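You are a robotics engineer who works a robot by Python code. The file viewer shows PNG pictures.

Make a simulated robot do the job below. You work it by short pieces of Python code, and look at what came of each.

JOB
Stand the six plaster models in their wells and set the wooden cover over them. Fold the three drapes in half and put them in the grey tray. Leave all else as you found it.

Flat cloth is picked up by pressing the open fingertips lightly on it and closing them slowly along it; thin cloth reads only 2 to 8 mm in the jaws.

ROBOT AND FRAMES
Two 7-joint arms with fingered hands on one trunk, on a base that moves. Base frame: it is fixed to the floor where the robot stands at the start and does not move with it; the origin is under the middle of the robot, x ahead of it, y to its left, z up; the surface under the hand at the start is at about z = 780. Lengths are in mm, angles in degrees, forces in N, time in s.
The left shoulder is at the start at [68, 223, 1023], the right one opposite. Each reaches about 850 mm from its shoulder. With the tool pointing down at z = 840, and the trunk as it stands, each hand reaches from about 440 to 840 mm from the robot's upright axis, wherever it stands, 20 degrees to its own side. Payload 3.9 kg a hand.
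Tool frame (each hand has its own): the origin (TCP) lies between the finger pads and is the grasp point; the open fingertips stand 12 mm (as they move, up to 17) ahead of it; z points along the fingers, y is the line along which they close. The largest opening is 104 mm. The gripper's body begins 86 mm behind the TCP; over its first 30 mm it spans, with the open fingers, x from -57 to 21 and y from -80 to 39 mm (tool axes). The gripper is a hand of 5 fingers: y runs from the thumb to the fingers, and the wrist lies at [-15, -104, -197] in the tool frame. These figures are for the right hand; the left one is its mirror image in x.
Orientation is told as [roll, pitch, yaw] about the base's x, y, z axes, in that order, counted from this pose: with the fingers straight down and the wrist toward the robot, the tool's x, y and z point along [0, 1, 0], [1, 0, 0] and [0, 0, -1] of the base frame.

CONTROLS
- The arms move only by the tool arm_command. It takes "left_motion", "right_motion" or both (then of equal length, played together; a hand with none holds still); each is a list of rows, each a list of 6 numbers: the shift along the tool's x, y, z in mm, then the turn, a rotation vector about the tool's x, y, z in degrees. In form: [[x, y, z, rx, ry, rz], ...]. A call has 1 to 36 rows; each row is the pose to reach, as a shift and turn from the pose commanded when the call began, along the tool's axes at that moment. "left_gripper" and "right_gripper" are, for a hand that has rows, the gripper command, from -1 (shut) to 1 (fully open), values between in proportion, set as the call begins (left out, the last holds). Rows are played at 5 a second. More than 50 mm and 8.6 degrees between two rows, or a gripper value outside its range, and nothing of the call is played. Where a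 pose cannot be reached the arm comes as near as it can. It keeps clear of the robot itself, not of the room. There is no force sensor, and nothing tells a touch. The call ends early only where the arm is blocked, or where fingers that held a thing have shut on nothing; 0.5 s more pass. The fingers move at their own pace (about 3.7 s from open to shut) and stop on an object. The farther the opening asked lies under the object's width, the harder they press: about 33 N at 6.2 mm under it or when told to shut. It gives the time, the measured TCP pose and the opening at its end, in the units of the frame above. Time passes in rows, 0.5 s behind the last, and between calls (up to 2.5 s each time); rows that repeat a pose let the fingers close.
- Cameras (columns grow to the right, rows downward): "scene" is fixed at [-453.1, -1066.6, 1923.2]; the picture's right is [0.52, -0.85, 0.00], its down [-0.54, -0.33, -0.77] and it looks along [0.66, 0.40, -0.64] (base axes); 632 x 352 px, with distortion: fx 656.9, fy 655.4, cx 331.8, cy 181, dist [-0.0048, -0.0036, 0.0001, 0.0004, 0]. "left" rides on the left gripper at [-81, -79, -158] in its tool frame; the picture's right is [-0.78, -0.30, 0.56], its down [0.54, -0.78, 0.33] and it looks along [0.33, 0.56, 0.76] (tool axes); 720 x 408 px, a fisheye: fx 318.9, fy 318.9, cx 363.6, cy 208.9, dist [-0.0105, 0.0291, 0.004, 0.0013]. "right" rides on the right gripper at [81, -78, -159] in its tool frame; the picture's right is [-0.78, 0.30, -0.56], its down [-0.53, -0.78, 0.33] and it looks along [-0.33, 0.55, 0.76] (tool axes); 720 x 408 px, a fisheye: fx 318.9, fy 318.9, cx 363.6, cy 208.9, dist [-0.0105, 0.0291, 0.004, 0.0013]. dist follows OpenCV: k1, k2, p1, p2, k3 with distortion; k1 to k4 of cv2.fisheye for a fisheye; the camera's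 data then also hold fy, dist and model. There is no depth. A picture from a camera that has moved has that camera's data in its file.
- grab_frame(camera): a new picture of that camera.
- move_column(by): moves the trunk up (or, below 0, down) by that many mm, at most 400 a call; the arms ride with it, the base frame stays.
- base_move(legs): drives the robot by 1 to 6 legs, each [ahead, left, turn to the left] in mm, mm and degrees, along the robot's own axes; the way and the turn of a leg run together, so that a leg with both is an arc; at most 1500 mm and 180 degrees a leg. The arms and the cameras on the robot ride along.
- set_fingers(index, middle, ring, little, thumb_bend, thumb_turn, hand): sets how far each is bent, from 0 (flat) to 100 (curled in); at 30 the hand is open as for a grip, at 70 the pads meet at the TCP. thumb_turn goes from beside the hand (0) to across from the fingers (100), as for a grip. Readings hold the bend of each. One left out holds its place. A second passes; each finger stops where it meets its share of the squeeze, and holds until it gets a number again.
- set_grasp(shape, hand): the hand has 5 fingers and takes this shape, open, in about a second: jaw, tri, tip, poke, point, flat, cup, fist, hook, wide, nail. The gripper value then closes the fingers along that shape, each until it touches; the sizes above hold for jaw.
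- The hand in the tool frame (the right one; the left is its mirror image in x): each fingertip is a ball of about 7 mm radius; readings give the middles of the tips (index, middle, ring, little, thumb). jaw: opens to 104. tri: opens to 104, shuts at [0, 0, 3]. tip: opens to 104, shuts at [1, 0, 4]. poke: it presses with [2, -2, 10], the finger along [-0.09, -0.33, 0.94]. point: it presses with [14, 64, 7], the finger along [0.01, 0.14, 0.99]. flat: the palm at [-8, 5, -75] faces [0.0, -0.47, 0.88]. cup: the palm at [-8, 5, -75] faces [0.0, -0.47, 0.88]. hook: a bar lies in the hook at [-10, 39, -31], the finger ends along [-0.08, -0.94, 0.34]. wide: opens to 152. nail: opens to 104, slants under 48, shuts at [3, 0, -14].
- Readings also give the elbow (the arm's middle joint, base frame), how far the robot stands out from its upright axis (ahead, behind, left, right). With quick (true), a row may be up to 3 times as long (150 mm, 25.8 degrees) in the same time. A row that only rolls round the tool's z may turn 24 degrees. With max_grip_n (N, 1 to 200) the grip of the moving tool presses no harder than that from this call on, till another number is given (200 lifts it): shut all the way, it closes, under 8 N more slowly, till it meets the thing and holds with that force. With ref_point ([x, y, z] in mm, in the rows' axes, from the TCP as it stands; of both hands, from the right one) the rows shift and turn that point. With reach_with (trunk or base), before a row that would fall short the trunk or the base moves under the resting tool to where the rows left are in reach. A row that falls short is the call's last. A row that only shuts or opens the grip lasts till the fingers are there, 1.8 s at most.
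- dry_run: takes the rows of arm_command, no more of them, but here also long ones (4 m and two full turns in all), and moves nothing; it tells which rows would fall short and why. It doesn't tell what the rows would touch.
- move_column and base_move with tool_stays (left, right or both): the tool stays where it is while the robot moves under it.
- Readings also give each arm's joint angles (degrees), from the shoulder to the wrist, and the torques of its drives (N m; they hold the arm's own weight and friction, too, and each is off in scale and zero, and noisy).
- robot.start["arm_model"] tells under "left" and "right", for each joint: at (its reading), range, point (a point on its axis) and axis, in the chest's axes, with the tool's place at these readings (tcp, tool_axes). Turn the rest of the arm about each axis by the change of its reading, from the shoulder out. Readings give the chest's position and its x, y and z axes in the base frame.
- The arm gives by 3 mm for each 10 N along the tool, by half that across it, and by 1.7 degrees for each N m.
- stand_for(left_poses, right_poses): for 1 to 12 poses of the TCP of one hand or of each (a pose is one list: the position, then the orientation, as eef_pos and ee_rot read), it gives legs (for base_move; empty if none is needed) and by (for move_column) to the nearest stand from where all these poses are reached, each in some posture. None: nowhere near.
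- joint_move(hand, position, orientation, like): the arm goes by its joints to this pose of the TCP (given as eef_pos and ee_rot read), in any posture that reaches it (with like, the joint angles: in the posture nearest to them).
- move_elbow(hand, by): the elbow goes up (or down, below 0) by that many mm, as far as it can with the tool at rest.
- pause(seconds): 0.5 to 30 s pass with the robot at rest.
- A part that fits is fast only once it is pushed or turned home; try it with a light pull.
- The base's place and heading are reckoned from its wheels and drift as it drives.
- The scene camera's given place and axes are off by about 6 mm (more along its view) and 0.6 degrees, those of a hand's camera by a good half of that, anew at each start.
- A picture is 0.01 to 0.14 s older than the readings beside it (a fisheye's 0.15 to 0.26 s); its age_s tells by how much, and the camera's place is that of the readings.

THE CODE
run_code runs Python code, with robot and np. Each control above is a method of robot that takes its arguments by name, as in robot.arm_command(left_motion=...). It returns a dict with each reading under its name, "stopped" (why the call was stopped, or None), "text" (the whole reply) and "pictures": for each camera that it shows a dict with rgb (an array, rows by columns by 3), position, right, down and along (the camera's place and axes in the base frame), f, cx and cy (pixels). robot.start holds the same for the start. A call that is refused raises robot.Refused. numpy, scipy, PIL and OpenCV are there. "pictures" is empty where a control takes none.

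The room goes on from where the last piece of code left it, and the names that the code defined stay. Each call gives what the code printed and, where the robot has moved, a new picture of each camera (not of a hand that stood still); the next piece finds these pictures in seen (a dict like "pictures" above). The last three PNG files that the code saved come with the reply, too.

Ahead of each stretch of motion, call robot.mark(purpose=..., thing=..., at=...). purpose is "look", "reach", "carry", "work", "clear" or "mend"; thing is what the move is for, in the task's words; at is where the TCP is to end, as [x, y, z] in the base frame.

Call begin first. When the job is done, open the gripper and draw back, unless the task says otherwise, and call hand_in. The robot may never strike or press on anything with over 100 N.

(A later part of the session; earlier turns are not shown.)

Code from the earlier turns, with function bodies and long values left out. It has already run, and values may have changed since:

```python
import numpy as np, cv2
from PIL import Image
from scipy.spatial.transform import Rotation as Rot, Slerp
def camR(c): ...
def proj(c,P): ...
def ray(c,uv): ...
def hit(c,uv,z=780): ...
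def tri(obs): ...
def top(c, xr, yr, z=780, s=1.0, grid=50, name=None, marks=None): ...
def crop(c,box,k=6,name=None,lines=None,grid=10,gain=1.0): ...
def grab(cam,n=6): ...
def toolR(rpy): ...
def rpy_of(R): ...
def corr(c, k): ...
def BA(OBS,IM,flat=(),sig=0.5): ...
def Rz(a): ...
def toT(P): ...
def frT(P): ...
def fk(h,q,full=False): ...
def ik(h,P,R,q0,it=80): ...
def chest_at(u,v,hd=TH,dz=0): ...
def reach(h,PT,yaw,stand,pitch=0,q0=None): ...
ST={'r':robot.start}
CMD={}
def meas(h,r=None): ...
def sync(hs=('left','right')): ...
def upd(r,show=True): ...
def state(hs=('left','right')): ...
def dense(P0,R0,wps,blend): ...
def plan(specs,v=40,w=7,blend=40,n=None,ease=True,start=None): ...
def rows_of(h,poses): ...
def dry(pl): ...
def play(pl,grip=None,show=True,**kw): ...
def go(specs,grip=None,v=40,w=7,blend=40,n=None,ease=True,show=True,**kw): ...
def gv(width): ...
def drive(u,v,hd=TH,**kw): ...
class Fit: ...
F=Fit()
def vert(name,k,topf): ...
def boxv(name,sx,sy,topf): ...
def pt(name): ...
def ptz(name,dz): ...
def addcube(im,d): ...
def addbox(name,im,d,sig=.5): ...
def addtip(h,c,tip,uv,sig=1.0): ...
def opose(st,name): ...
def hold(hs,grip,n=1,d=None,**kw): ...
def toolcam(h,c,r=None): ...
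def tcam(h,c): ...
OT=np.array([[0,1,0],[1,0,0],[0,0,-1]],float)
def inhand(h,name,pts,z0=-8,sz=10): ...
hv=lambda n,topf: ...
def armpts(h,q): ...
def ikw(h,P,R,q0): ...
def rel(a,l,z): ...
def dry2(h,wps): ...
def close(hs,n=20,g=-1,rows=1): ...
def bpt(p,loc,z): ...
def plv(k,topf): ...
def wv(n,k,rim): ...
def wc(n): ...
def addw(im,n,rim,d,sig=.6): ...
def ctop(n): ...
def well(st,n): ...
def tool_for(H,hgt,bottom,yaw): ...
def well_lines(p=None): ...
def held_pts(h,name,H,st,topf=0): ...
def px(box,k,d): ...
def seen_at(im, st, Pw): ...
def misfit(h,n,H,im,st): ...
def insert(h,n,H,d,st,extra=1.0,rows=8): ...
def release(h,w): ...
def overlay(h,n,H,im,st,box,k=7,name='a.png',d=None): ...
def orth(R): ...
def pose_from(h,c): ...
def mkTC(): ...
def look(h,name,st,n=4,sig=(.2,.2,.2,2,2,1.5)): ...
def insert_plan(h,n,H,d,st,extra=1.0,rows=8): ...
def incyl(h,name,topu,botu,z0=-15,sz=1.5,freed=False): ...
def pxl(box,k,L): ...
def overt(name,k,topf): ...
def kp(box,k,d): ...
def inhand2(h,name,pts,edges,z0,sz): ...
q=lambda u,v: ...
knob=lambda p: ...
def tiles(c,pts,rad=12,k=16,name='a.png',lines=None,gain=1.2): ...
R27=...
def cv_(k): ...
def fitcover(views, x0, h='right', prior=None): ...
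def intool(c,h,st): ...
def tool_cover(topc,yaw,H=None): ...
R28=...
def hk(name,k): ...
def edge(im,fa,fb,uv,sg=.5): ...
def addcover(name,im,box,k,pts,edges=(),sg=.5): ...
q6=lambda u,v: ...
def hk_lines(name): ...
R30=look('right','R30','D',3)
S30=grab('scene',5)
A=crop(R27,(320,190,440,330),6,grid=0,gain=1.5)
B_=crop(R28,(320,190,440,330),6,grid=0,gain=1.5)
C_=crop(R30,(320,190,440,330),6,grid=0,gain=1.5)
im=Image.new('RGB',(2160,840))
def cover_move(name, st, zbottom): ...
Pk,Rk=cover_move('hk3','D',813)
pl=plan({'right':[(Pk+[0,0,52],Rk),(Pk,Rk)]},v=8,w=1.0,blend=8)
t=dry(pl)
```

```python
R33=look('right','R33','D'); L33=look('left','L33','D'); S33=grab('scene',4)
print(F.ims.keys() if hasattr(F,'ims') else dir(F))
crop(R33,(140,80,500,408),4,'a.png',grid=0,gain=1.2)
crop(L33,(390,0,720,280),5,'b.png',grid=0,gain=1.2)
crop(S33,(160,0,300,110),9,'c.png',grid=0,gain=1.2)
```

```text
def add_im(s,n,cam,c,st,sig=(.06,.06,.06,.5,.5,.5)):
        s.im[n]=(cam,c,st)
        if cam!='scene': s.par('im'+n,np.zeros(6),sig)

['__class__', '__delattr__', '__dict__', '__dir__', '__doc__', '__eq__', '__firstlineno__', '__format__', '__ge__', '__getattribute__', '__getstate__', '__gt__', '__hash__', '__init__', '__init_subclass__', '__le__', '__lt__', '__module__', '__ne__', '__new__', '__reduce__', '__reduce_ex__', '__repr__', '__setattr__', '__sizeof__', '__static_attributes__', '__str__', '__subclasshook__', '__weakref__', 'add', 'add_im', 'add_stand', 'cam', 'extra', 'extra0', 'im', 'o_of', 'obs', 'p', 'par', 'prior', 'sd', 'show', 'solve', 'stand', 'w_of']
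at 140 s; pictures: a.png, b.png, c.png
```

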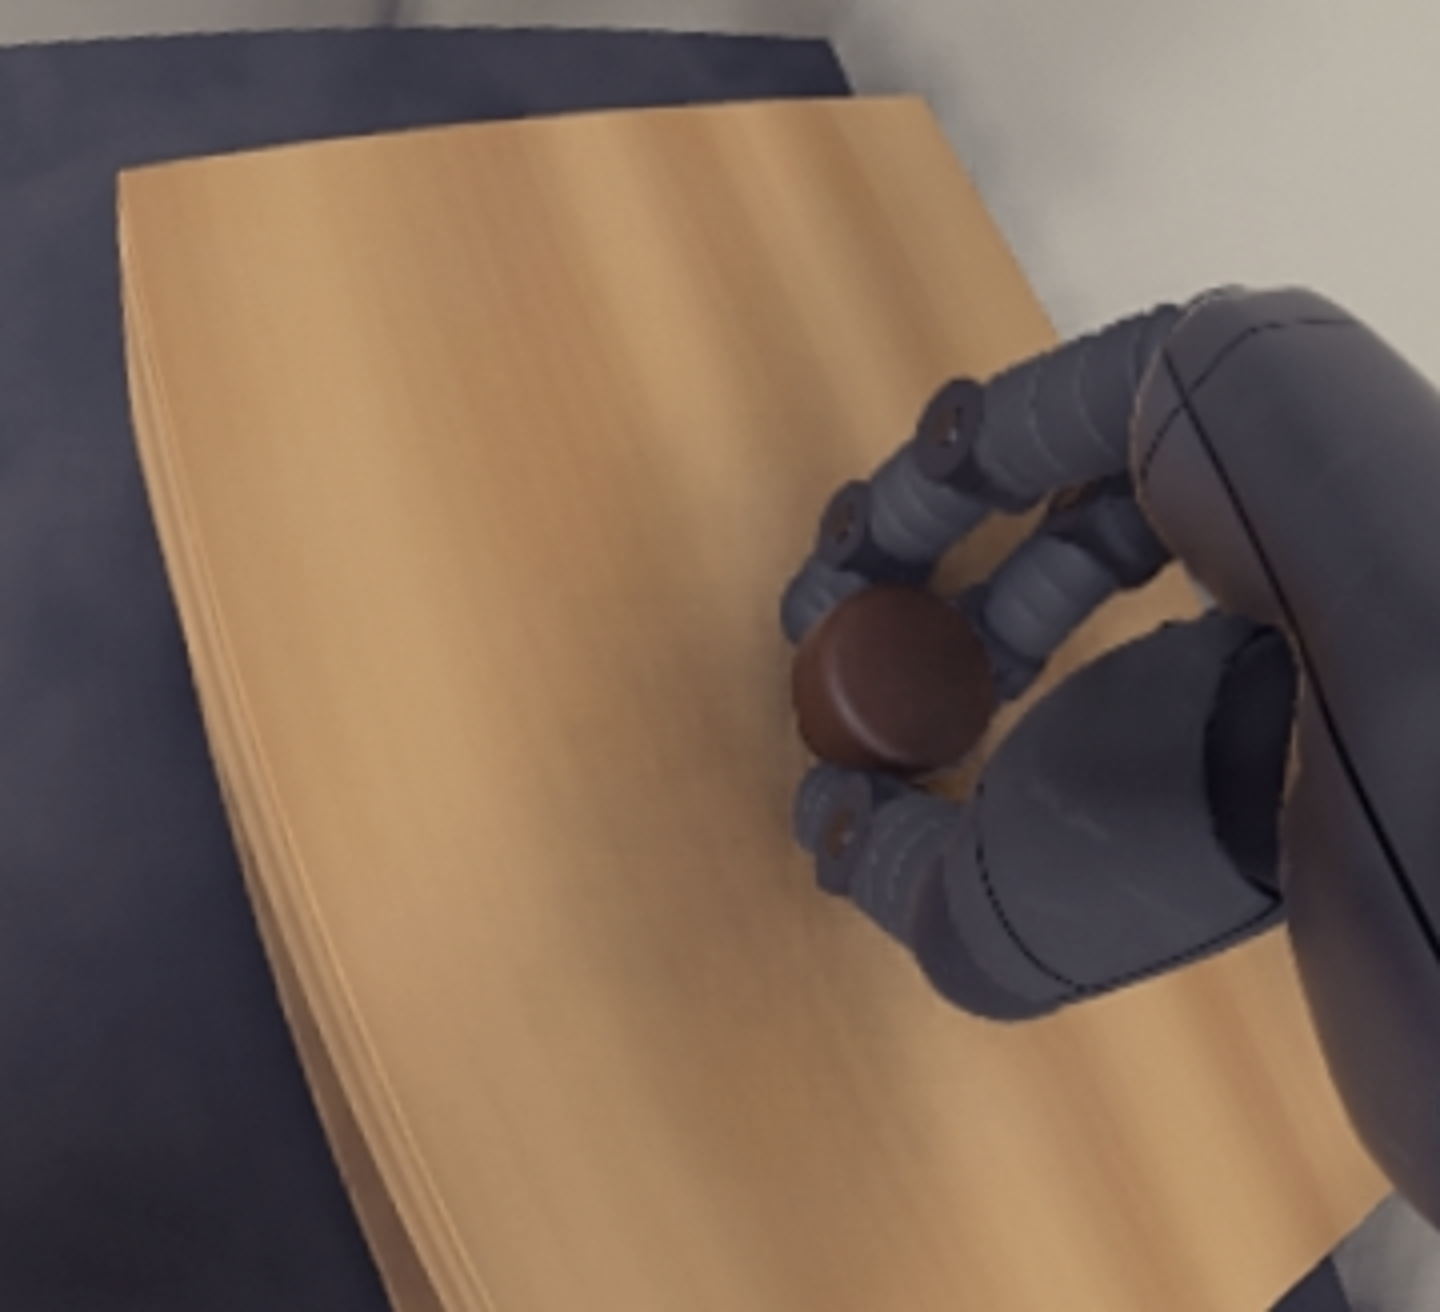

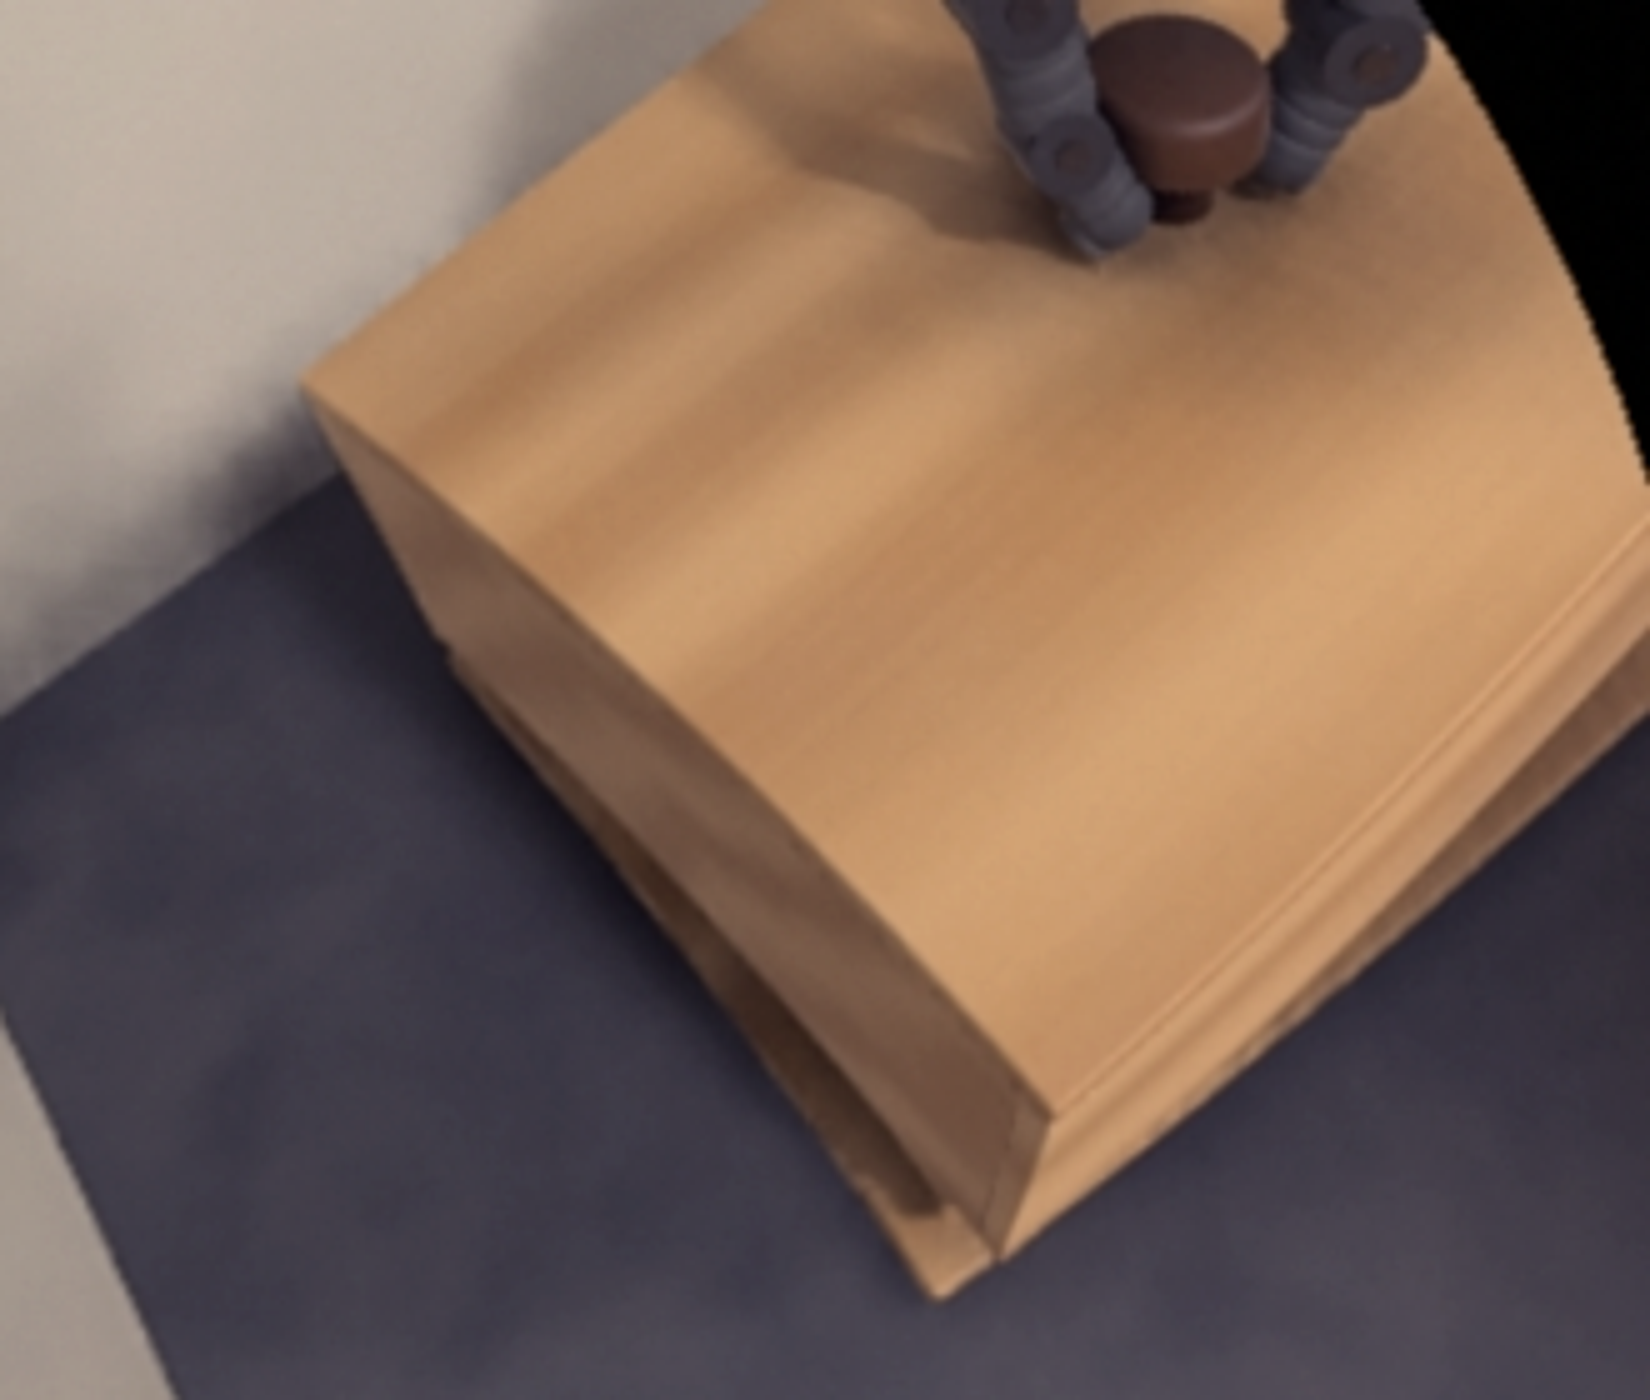

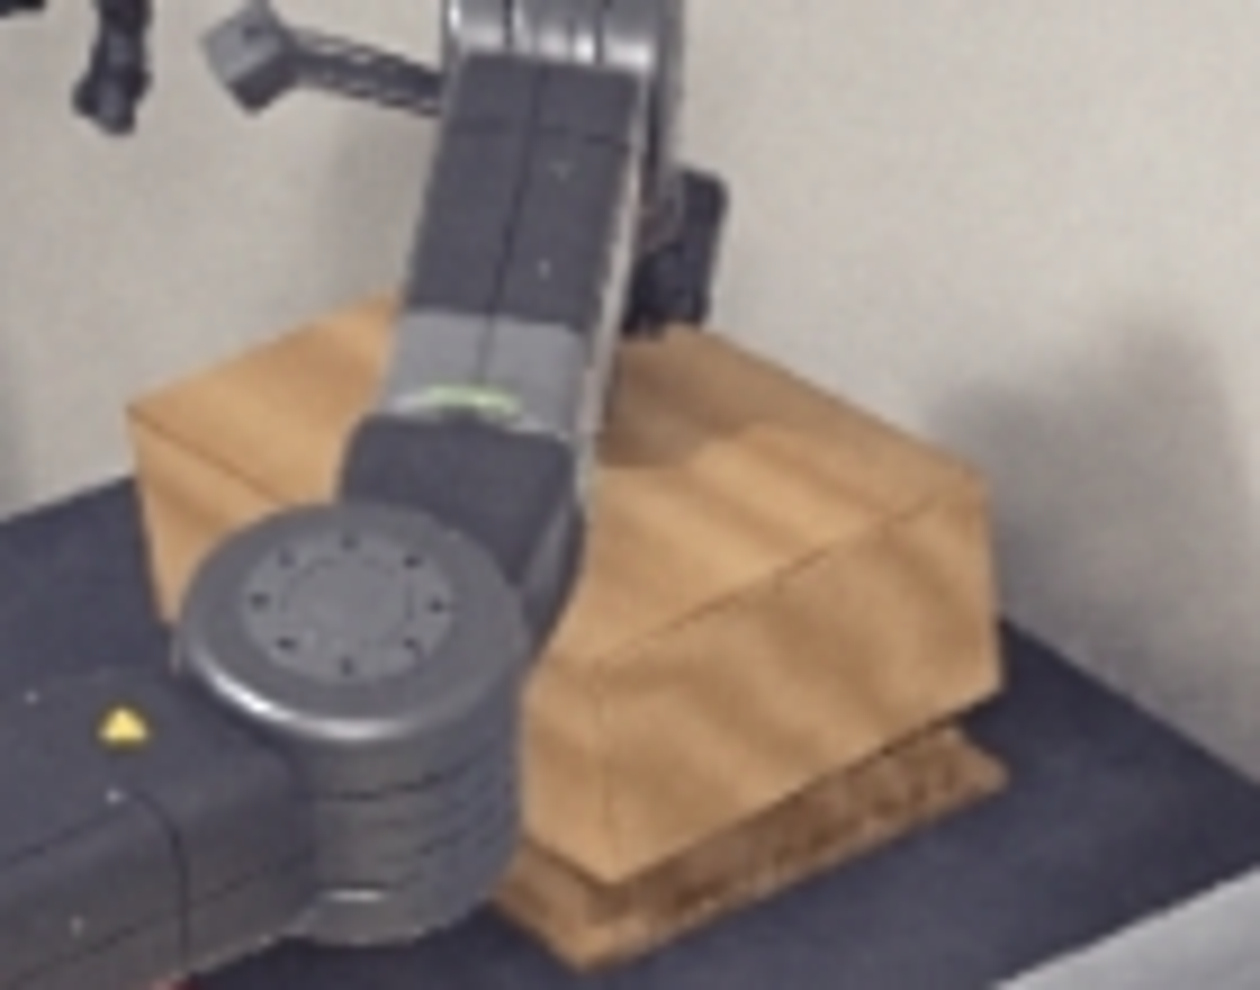

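```python
F.extra=[]
F.add_im('S33','scene',S33,'0')
addcover('hk4','R33',(140,80,500,408),4,dict(TFL=(118,172),TFR=(922,96),K=(912,678)),[('TFR','TNR',(1060,340)),('TNR','TNL',(1392,1190)),('TNR','TNL',(1268,1308))])
addcover('hk4','L33',(390,0,720,280),5,dict(TFL=(1056,1114),BFL=(1001,1263),TFR=(297,379),BFR=(437,637),K=(1178,68)),[('TFL','TNL',(1648,512)),('TFR','TNR',(770,2)),('BFL','BNL',(1648,640))])
addcover('hk4','S33',(160,0,300,110),9,dict(TFL=(125,407),TNR=(982,472),BNR=(1002,688),BNL=(607,885),TNL=(600,668)),sg=.7)
for im,box,k,d in [('L33',(390,0,720,280),5,{'NL':(935,1306)})]:
    for a,uv in px(box,k,d).items(): print(a,uv,proj(F.cam(im),[plv(a,1)(F.p)]),proj(F.cam(im),[plv(a,0)(F.p)]))
F.solve(free=['hk4','imR33','imL33'],only=['R33','L33','S33']); print(F.p['hk4'],F.sd['hk4'],F.p['imR33'],F.p['imL33'],F.p['board'],F.p['cover'])
print([np.round(f(F.p),1) for f in F.extra])
crop(F.cam('L33'),(390,0,720,280),5,'b.png',lines=hk_lines('hk4'),grid=0,gain=1.2)
crop(F.cam('S33'),(160,0,300,120),9,'c.png',lines=hk_lines('hk4'),grid=0,gain=1.2)
crop(F.cam('R33'),(140,80,500,408),4,'a.png',lines=hk_lines('hk4'),grid=0,gain=1.2)
```

```text
NL (576.5, 260.7) [[575.4 259.7]] [[575.  261.2]]
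R33 n 3 rms 0.30 []
L33 n 5 rms 0.35 []
S33 n 5 rms 0.65 [('TNL', [-1.7, -0.6])]
[933.8 214.  900.3   0.    0.4  78. ] [1.1 1.2 1.  0.2 0.2 0.2] [ 0.   0.   0.  -0.7 -0.2 -0.1] [-0.   0.1  0.   0.6 -0.1  0.2] [934.3 214.8 -15.7 160.8 241.   26.2] [ 602.7 -641.7  -17.   257.9  177.7   87.5]
[np.float64(0.0), np.float64(-0.2), np.float64(0.1), np.float64(-1.7), np.float64(-0.1), np.float64(2.4)]
at 140 s; pictures: b.png, c.png, a.png
```

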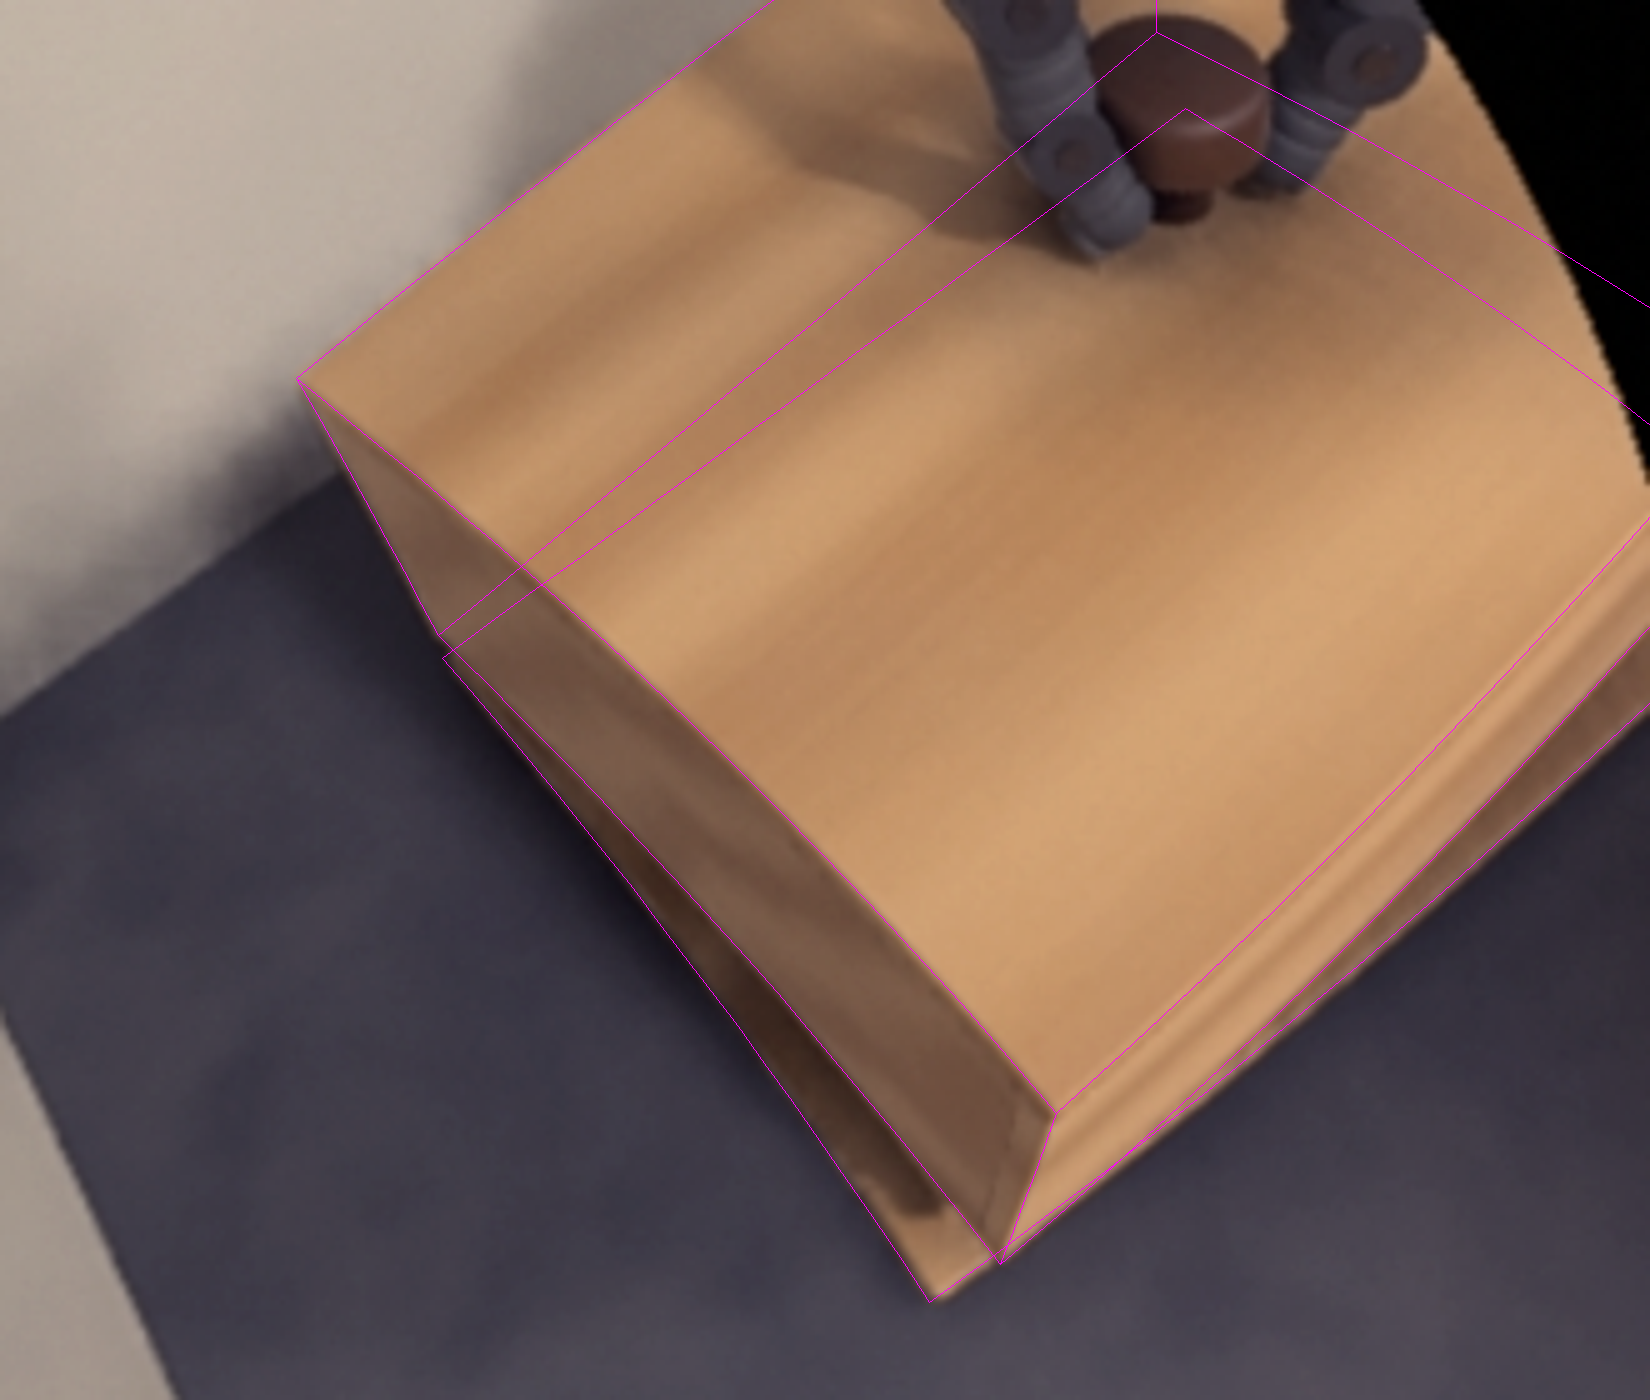

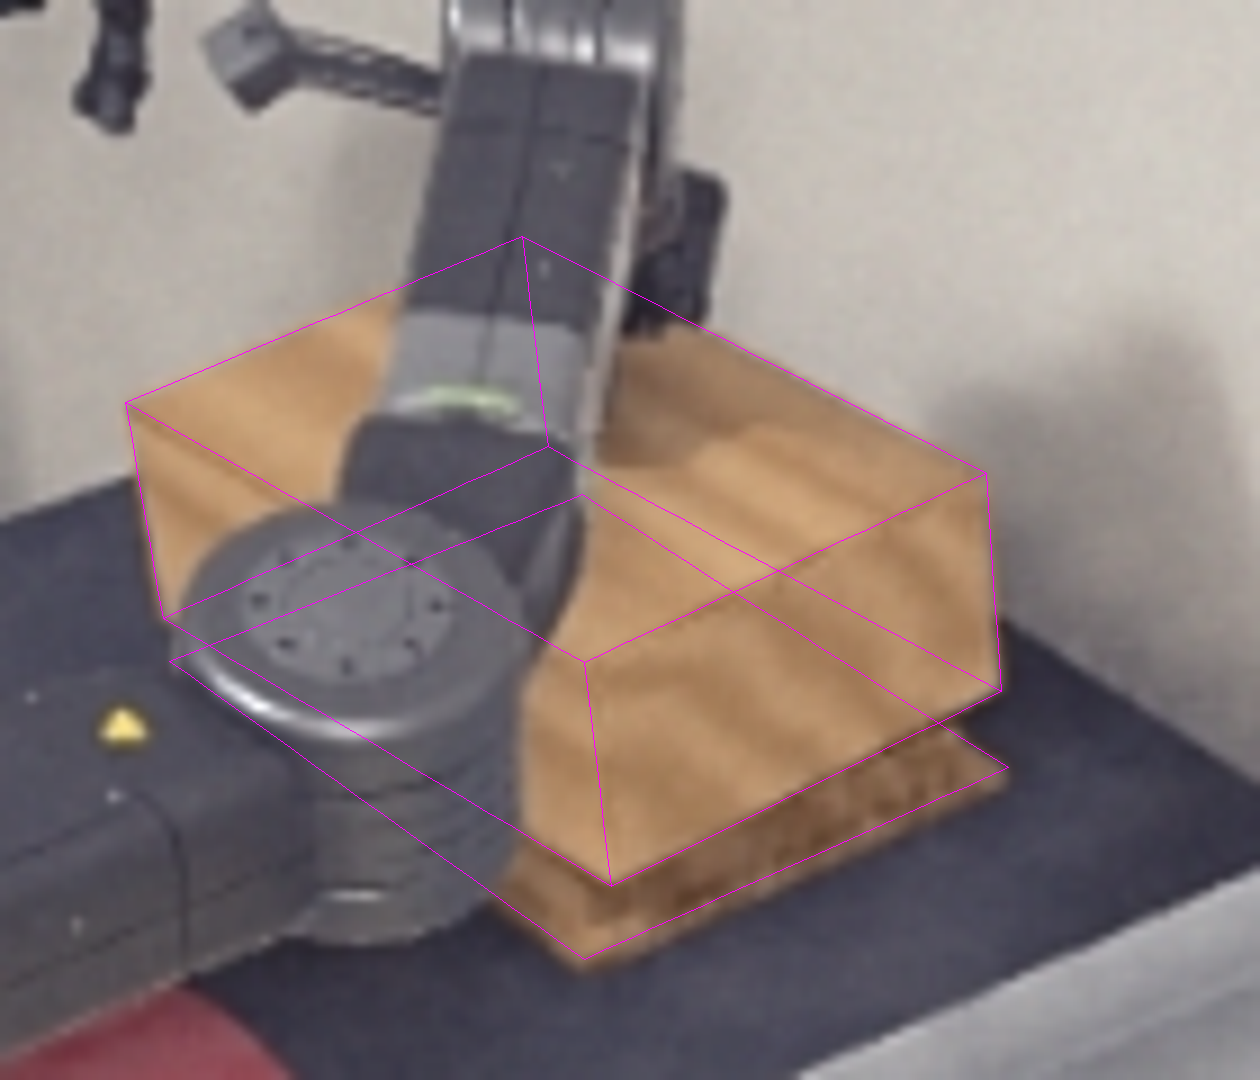

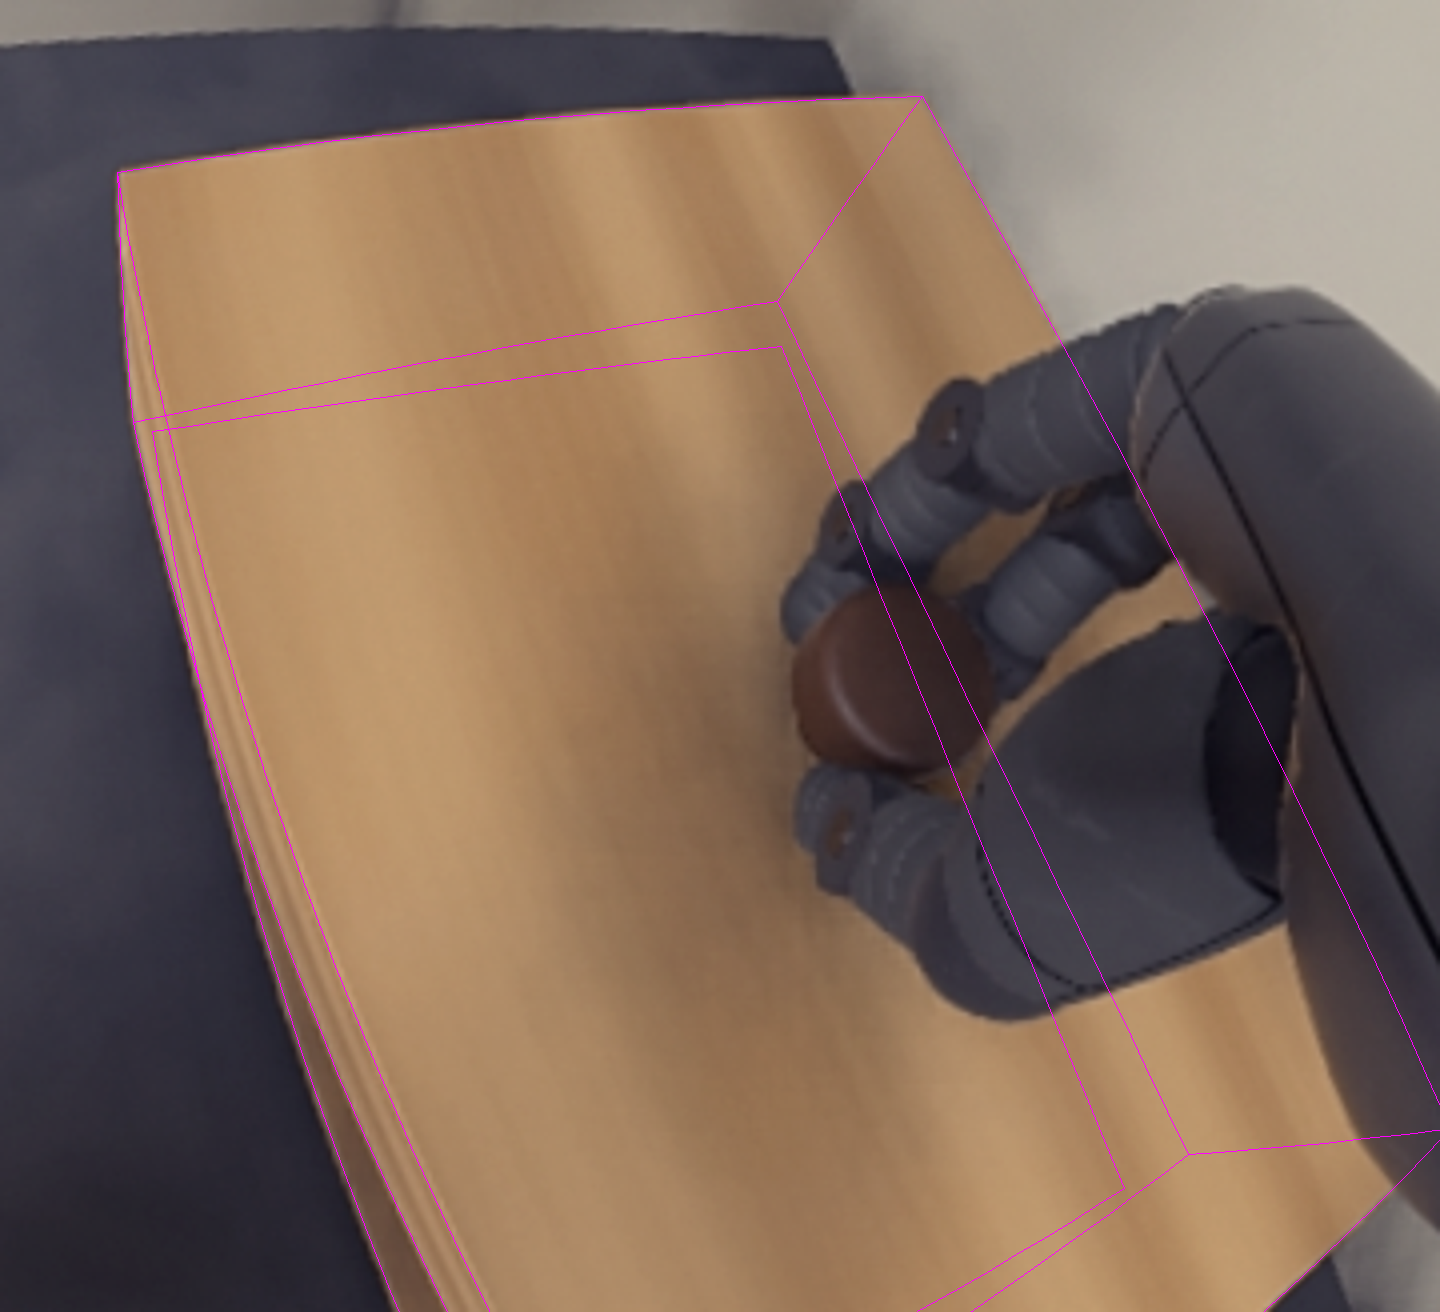

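```python
sync()
P1,R1=cover_move('hk4','D',810.5); P2,R2=cover_move('hk4','D',800.)
print(P1,rpy_of(R1),P2)
robot.mark(purpose='carry',thing='wooden cover',at=np.round(P2,1).tolist())
pl=plan({'right':[(P1,R1),(P2,R2)]},v=4,w=1.0,blend=2); print(len(pl['right']))
r=play(pl)
R34=look('right','R34','D'); L34=look('left','L34','D'); S34=grab('scene',4); F.add_im('S34','scene',S34,'0')
F.par('hk5',np.array([934.3,214.8,887.5,0,0,74.3]))
crop(F.cam('L34'),(390,0,720,280),5,'b.png',lines=hk_lines('hk5'),grid=0,gain=1.2)
crop(F.cam('S34'),(160,0,300,120),9,'c.png',lines=hk_lines('hk5'),grid=0,gain=1.2)
crop(F.cam('R34'),(140,80,500,408),4,'a.png',lines=hk_lines('hk5'),grid=0,gain=1.2)
```

```text
in hand [ 0.1  6.8 11.4] [-3.9  7.2 46.5]
in hand [ 0.1  6.8 11.4] [-3.9  7.2 46.5]
[927.8 218.7 909. ] [ 7.9 -2.1 27.7] [927.8 218.7 898.5]
9
right [927.5, 218.7, 898.2] [8.1, -1.7, 27.5] w 13.3 q [102.0, 6.5, -76.3, 56.9, 86.3, -62.2, 7.2]
t 141.8 base [277.6, 336.2, -17.2] chest [308.8, 324.5, 1032.3]
right err [-0.3  0.  -0.3] rows 9
at 142 s; pictures: scene, right, b.png, c.png, a.png
```

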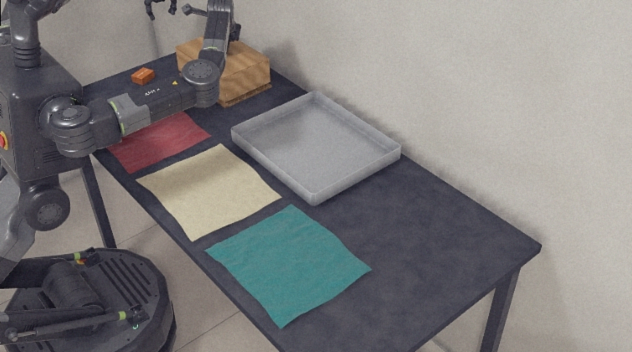

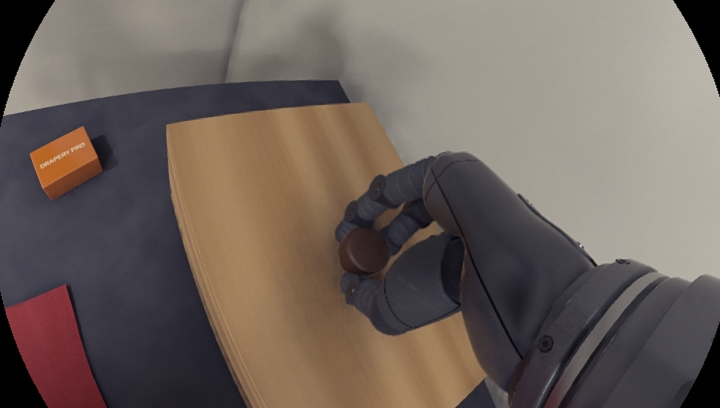

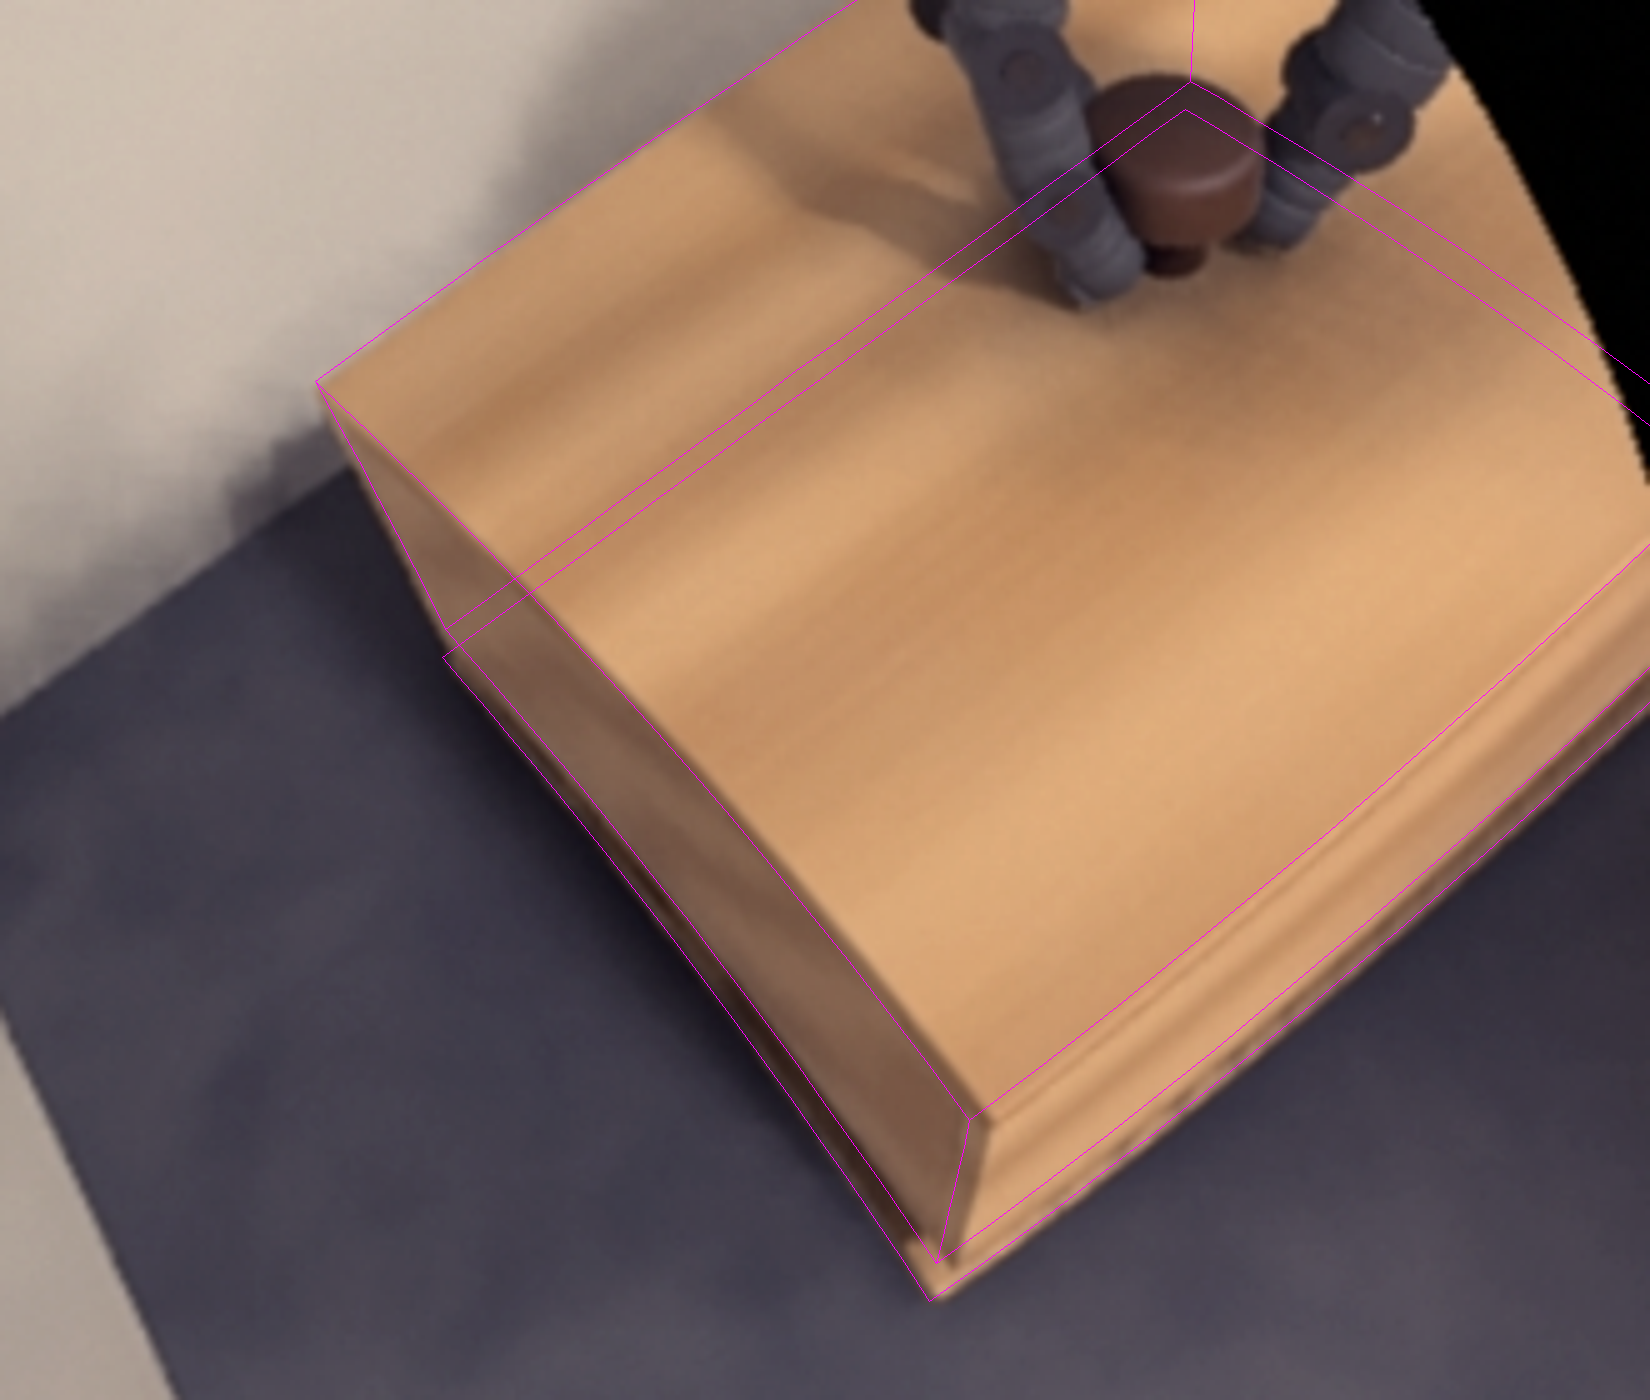

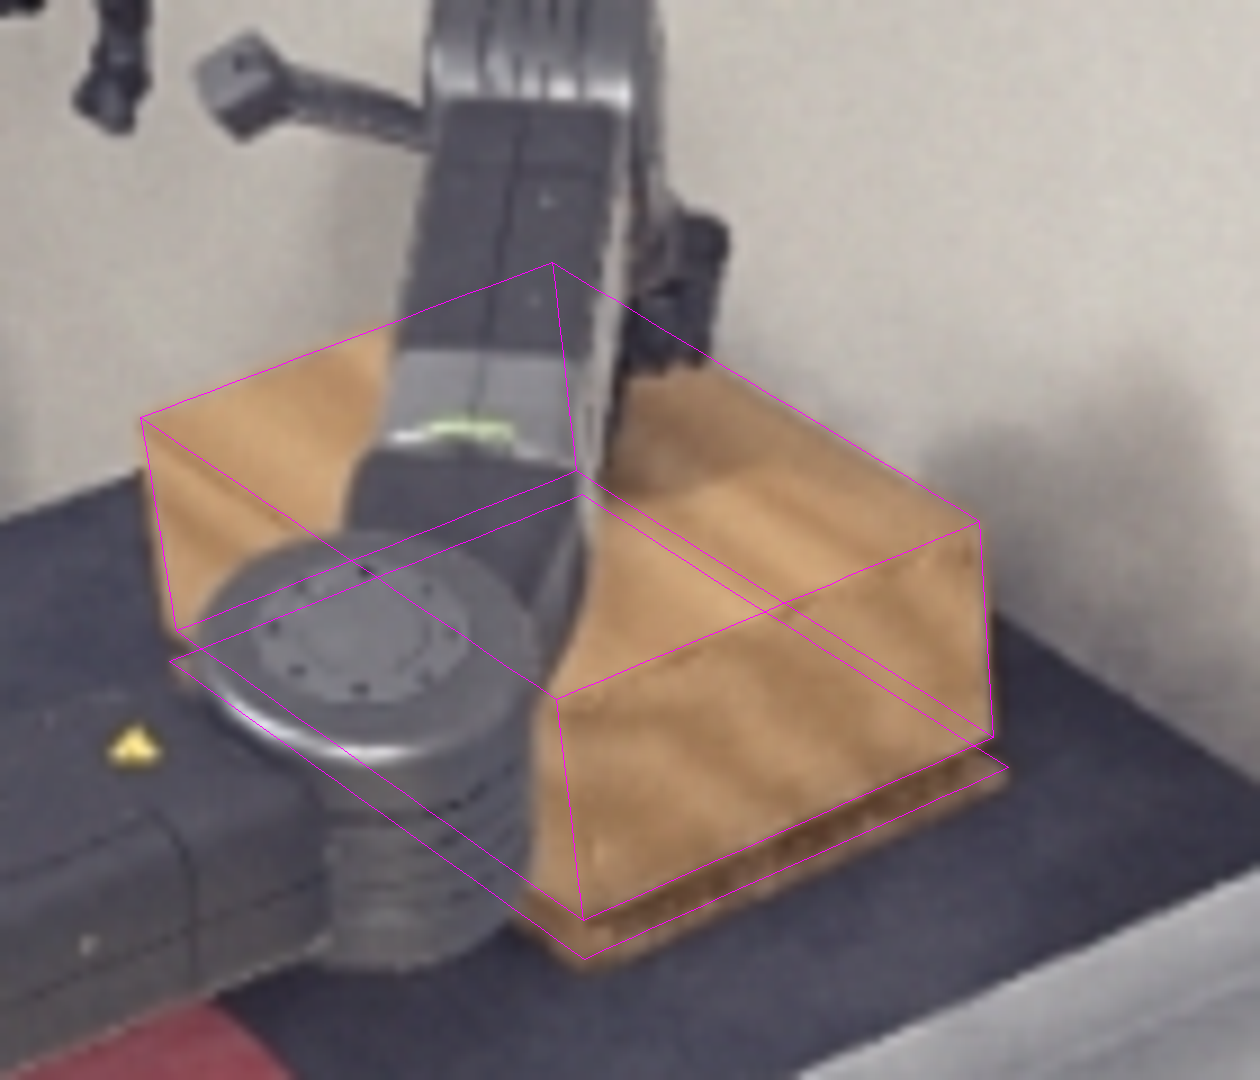

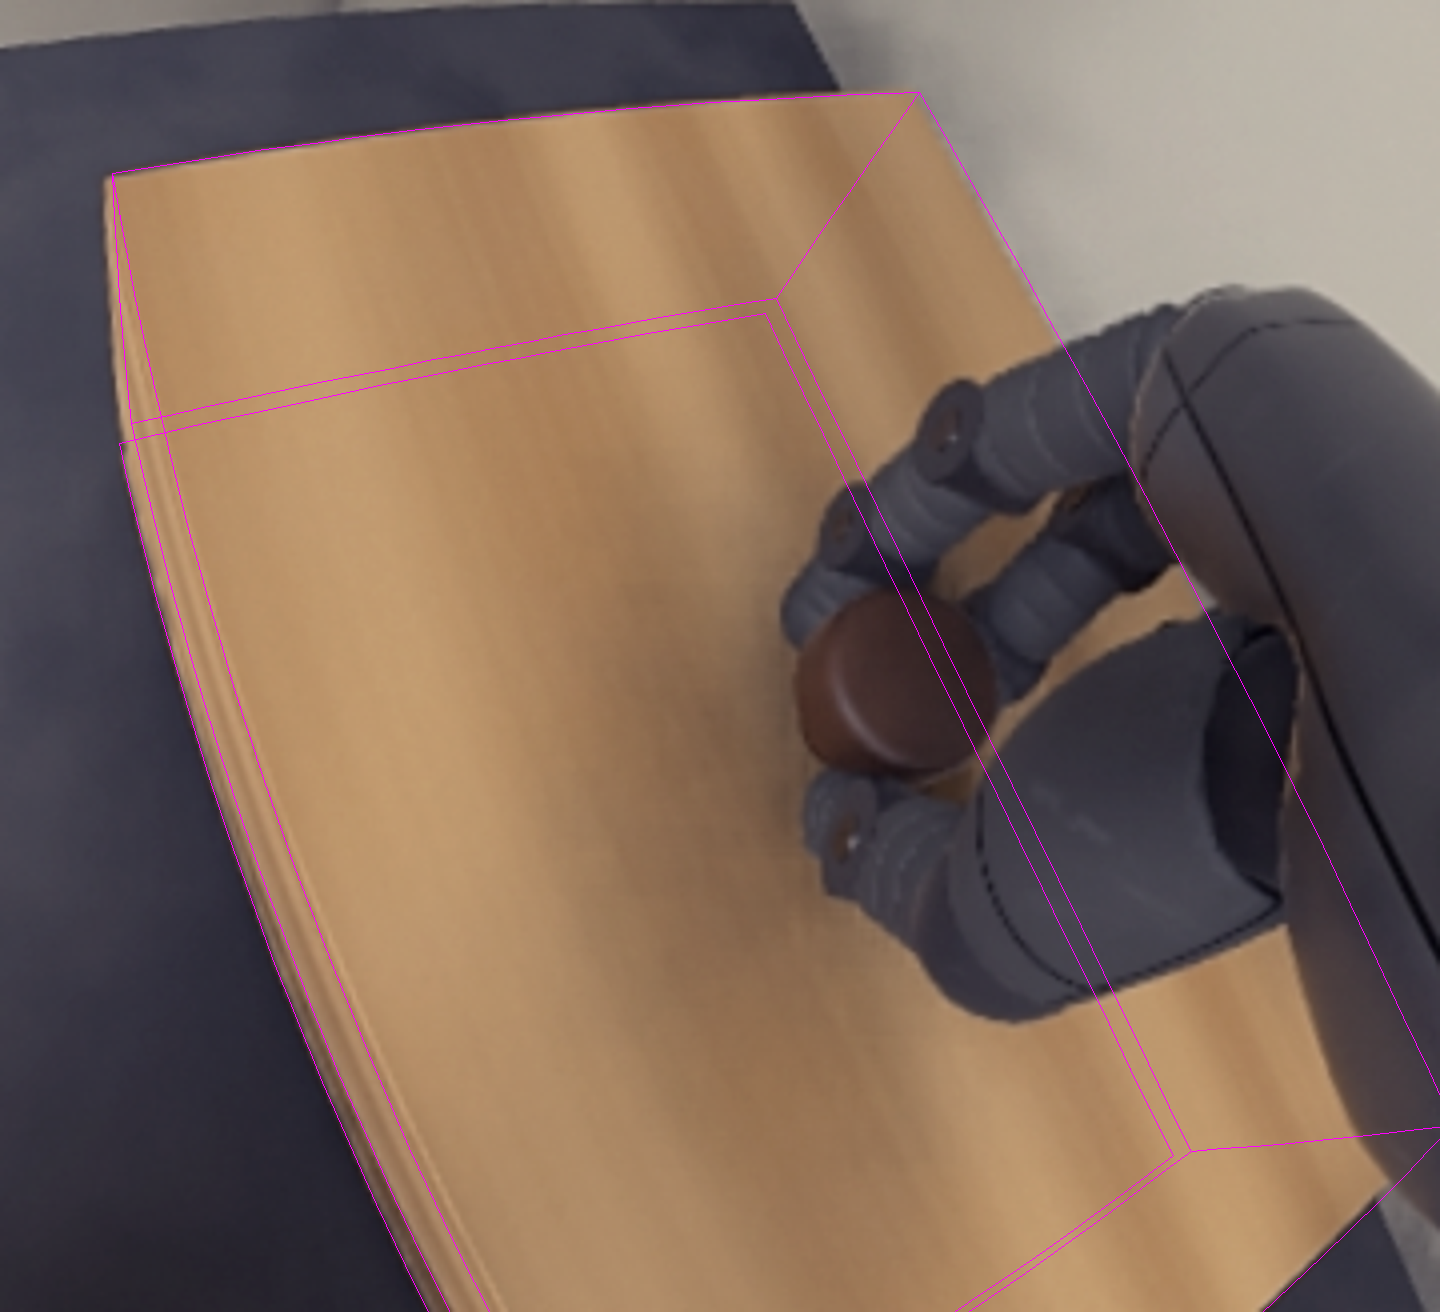

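```python
F.extra=[]
addcover('hk5','R34',(140,80,500,408),4,dict(TFL=(105,178),TFR=(917,94),K=(916,682)),[('TFR','TNR',(1057,340)),('TNR','TNL',(1380,1190)),('TNR','TNL',(1258,1308))])
addcover('hk5','L34',(390,0,720,280),5,dict(TFL=(993,1127),BFL=(957,1268),TFR=(317,385),K=(1174,126)),[('TFL','TNL',(1648,562)),('TFR','TNR',(858,2))])
addcover('hk5','S34',(160,0,300,120),9,dict(TFL=(138,420),TNR=(978,525),BNR=(993,738),BNL=(588,918)),sg=.7)
F.solve(free=['hk5','imR34','imL34'],only=['R34','L34','S34']); print(F.p['hk5'],F.sd['hk5'])
print([round(float(f(F.p)),1) for f in F.extra])
for k in ('FL','FR','NL','NR'): print(k,hk('hk5','B'+k)(F.p))
```

```text
R34 n 3 rms 0.54 []
L34 n 4 rms 0.71 [('BFL', [-0.8, 1.1])]
S34 n 4 rms 0.26 []
[933.7 214.5 887.5   0.3  -0.5  75. ] [1.3 1.2 1.2 0.3 0.3 0.2]
[-0.3, 0.3, 0.8, 1.3, 0.4]
FL [881.  362.9 801.7]
FR [1052.6  317.   800.7]
NL [814.2 113.8 799.4]
NR [985.8  67.8 798.4]
at 142 s; pictures: none, as the robot has not moved
```

```python
P,R=CMD['right']; P3=P+[0.3,0.1,-12.6]
robot.mark(purpose='carry',thing='wooden cover',at=np.round(P3,1).tolist())
r=play(plan({'right':[(P3,R)]},v=4,w=1.0))
L35=look('left','L35','D'); S35=grab('scene',4); F.add_im('S35','scene',S35,'0')
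F.par('hk6',np.array([934.0,214.6,874.6,0,0,74.6]))
crop(F.cam('L35'),(390,0,720,280),5,'b.png',lines=hk_lines('hk6'),grid=0,gain=1.2)
crop(F.cam('S35'),(160,0,300,120),9,'c.png',lines=hk_lines('hk6'),grid=0,gain=1.2)
print(r['right_fingertips'], ST['r']['left_fingertips'])
```

```text
right [928.7, 217.9, 887.1] [7.9, -1.4, 27.2] w 10.6 q [101.1, 6.3, -76.6, 56.6, 85.5, -61.6, 7.2]
t 143.2 base [277.6, 336.2, -17.2] chest [308.6, 324.4, 1032.4]
right err [ 0.6 -0.9  1.2] rows 6
[[14.7, 16.7, 4.7], [-9.5, 8.3, 1.9], [-25.1, -3.4, -64.9], [-37.5, -6.1, -71.3], [-4.3, -9.8, 1.3]] [[-9.0, 34.3, 3.6], [8.3, 34.4, 4.2], [25.5, -7.3, -56.1], [35.9, -7.3, -61.4], [0.0, -35.2, 3.0]]
at 143 s; pictures: scene, right, b.png, c.png
```

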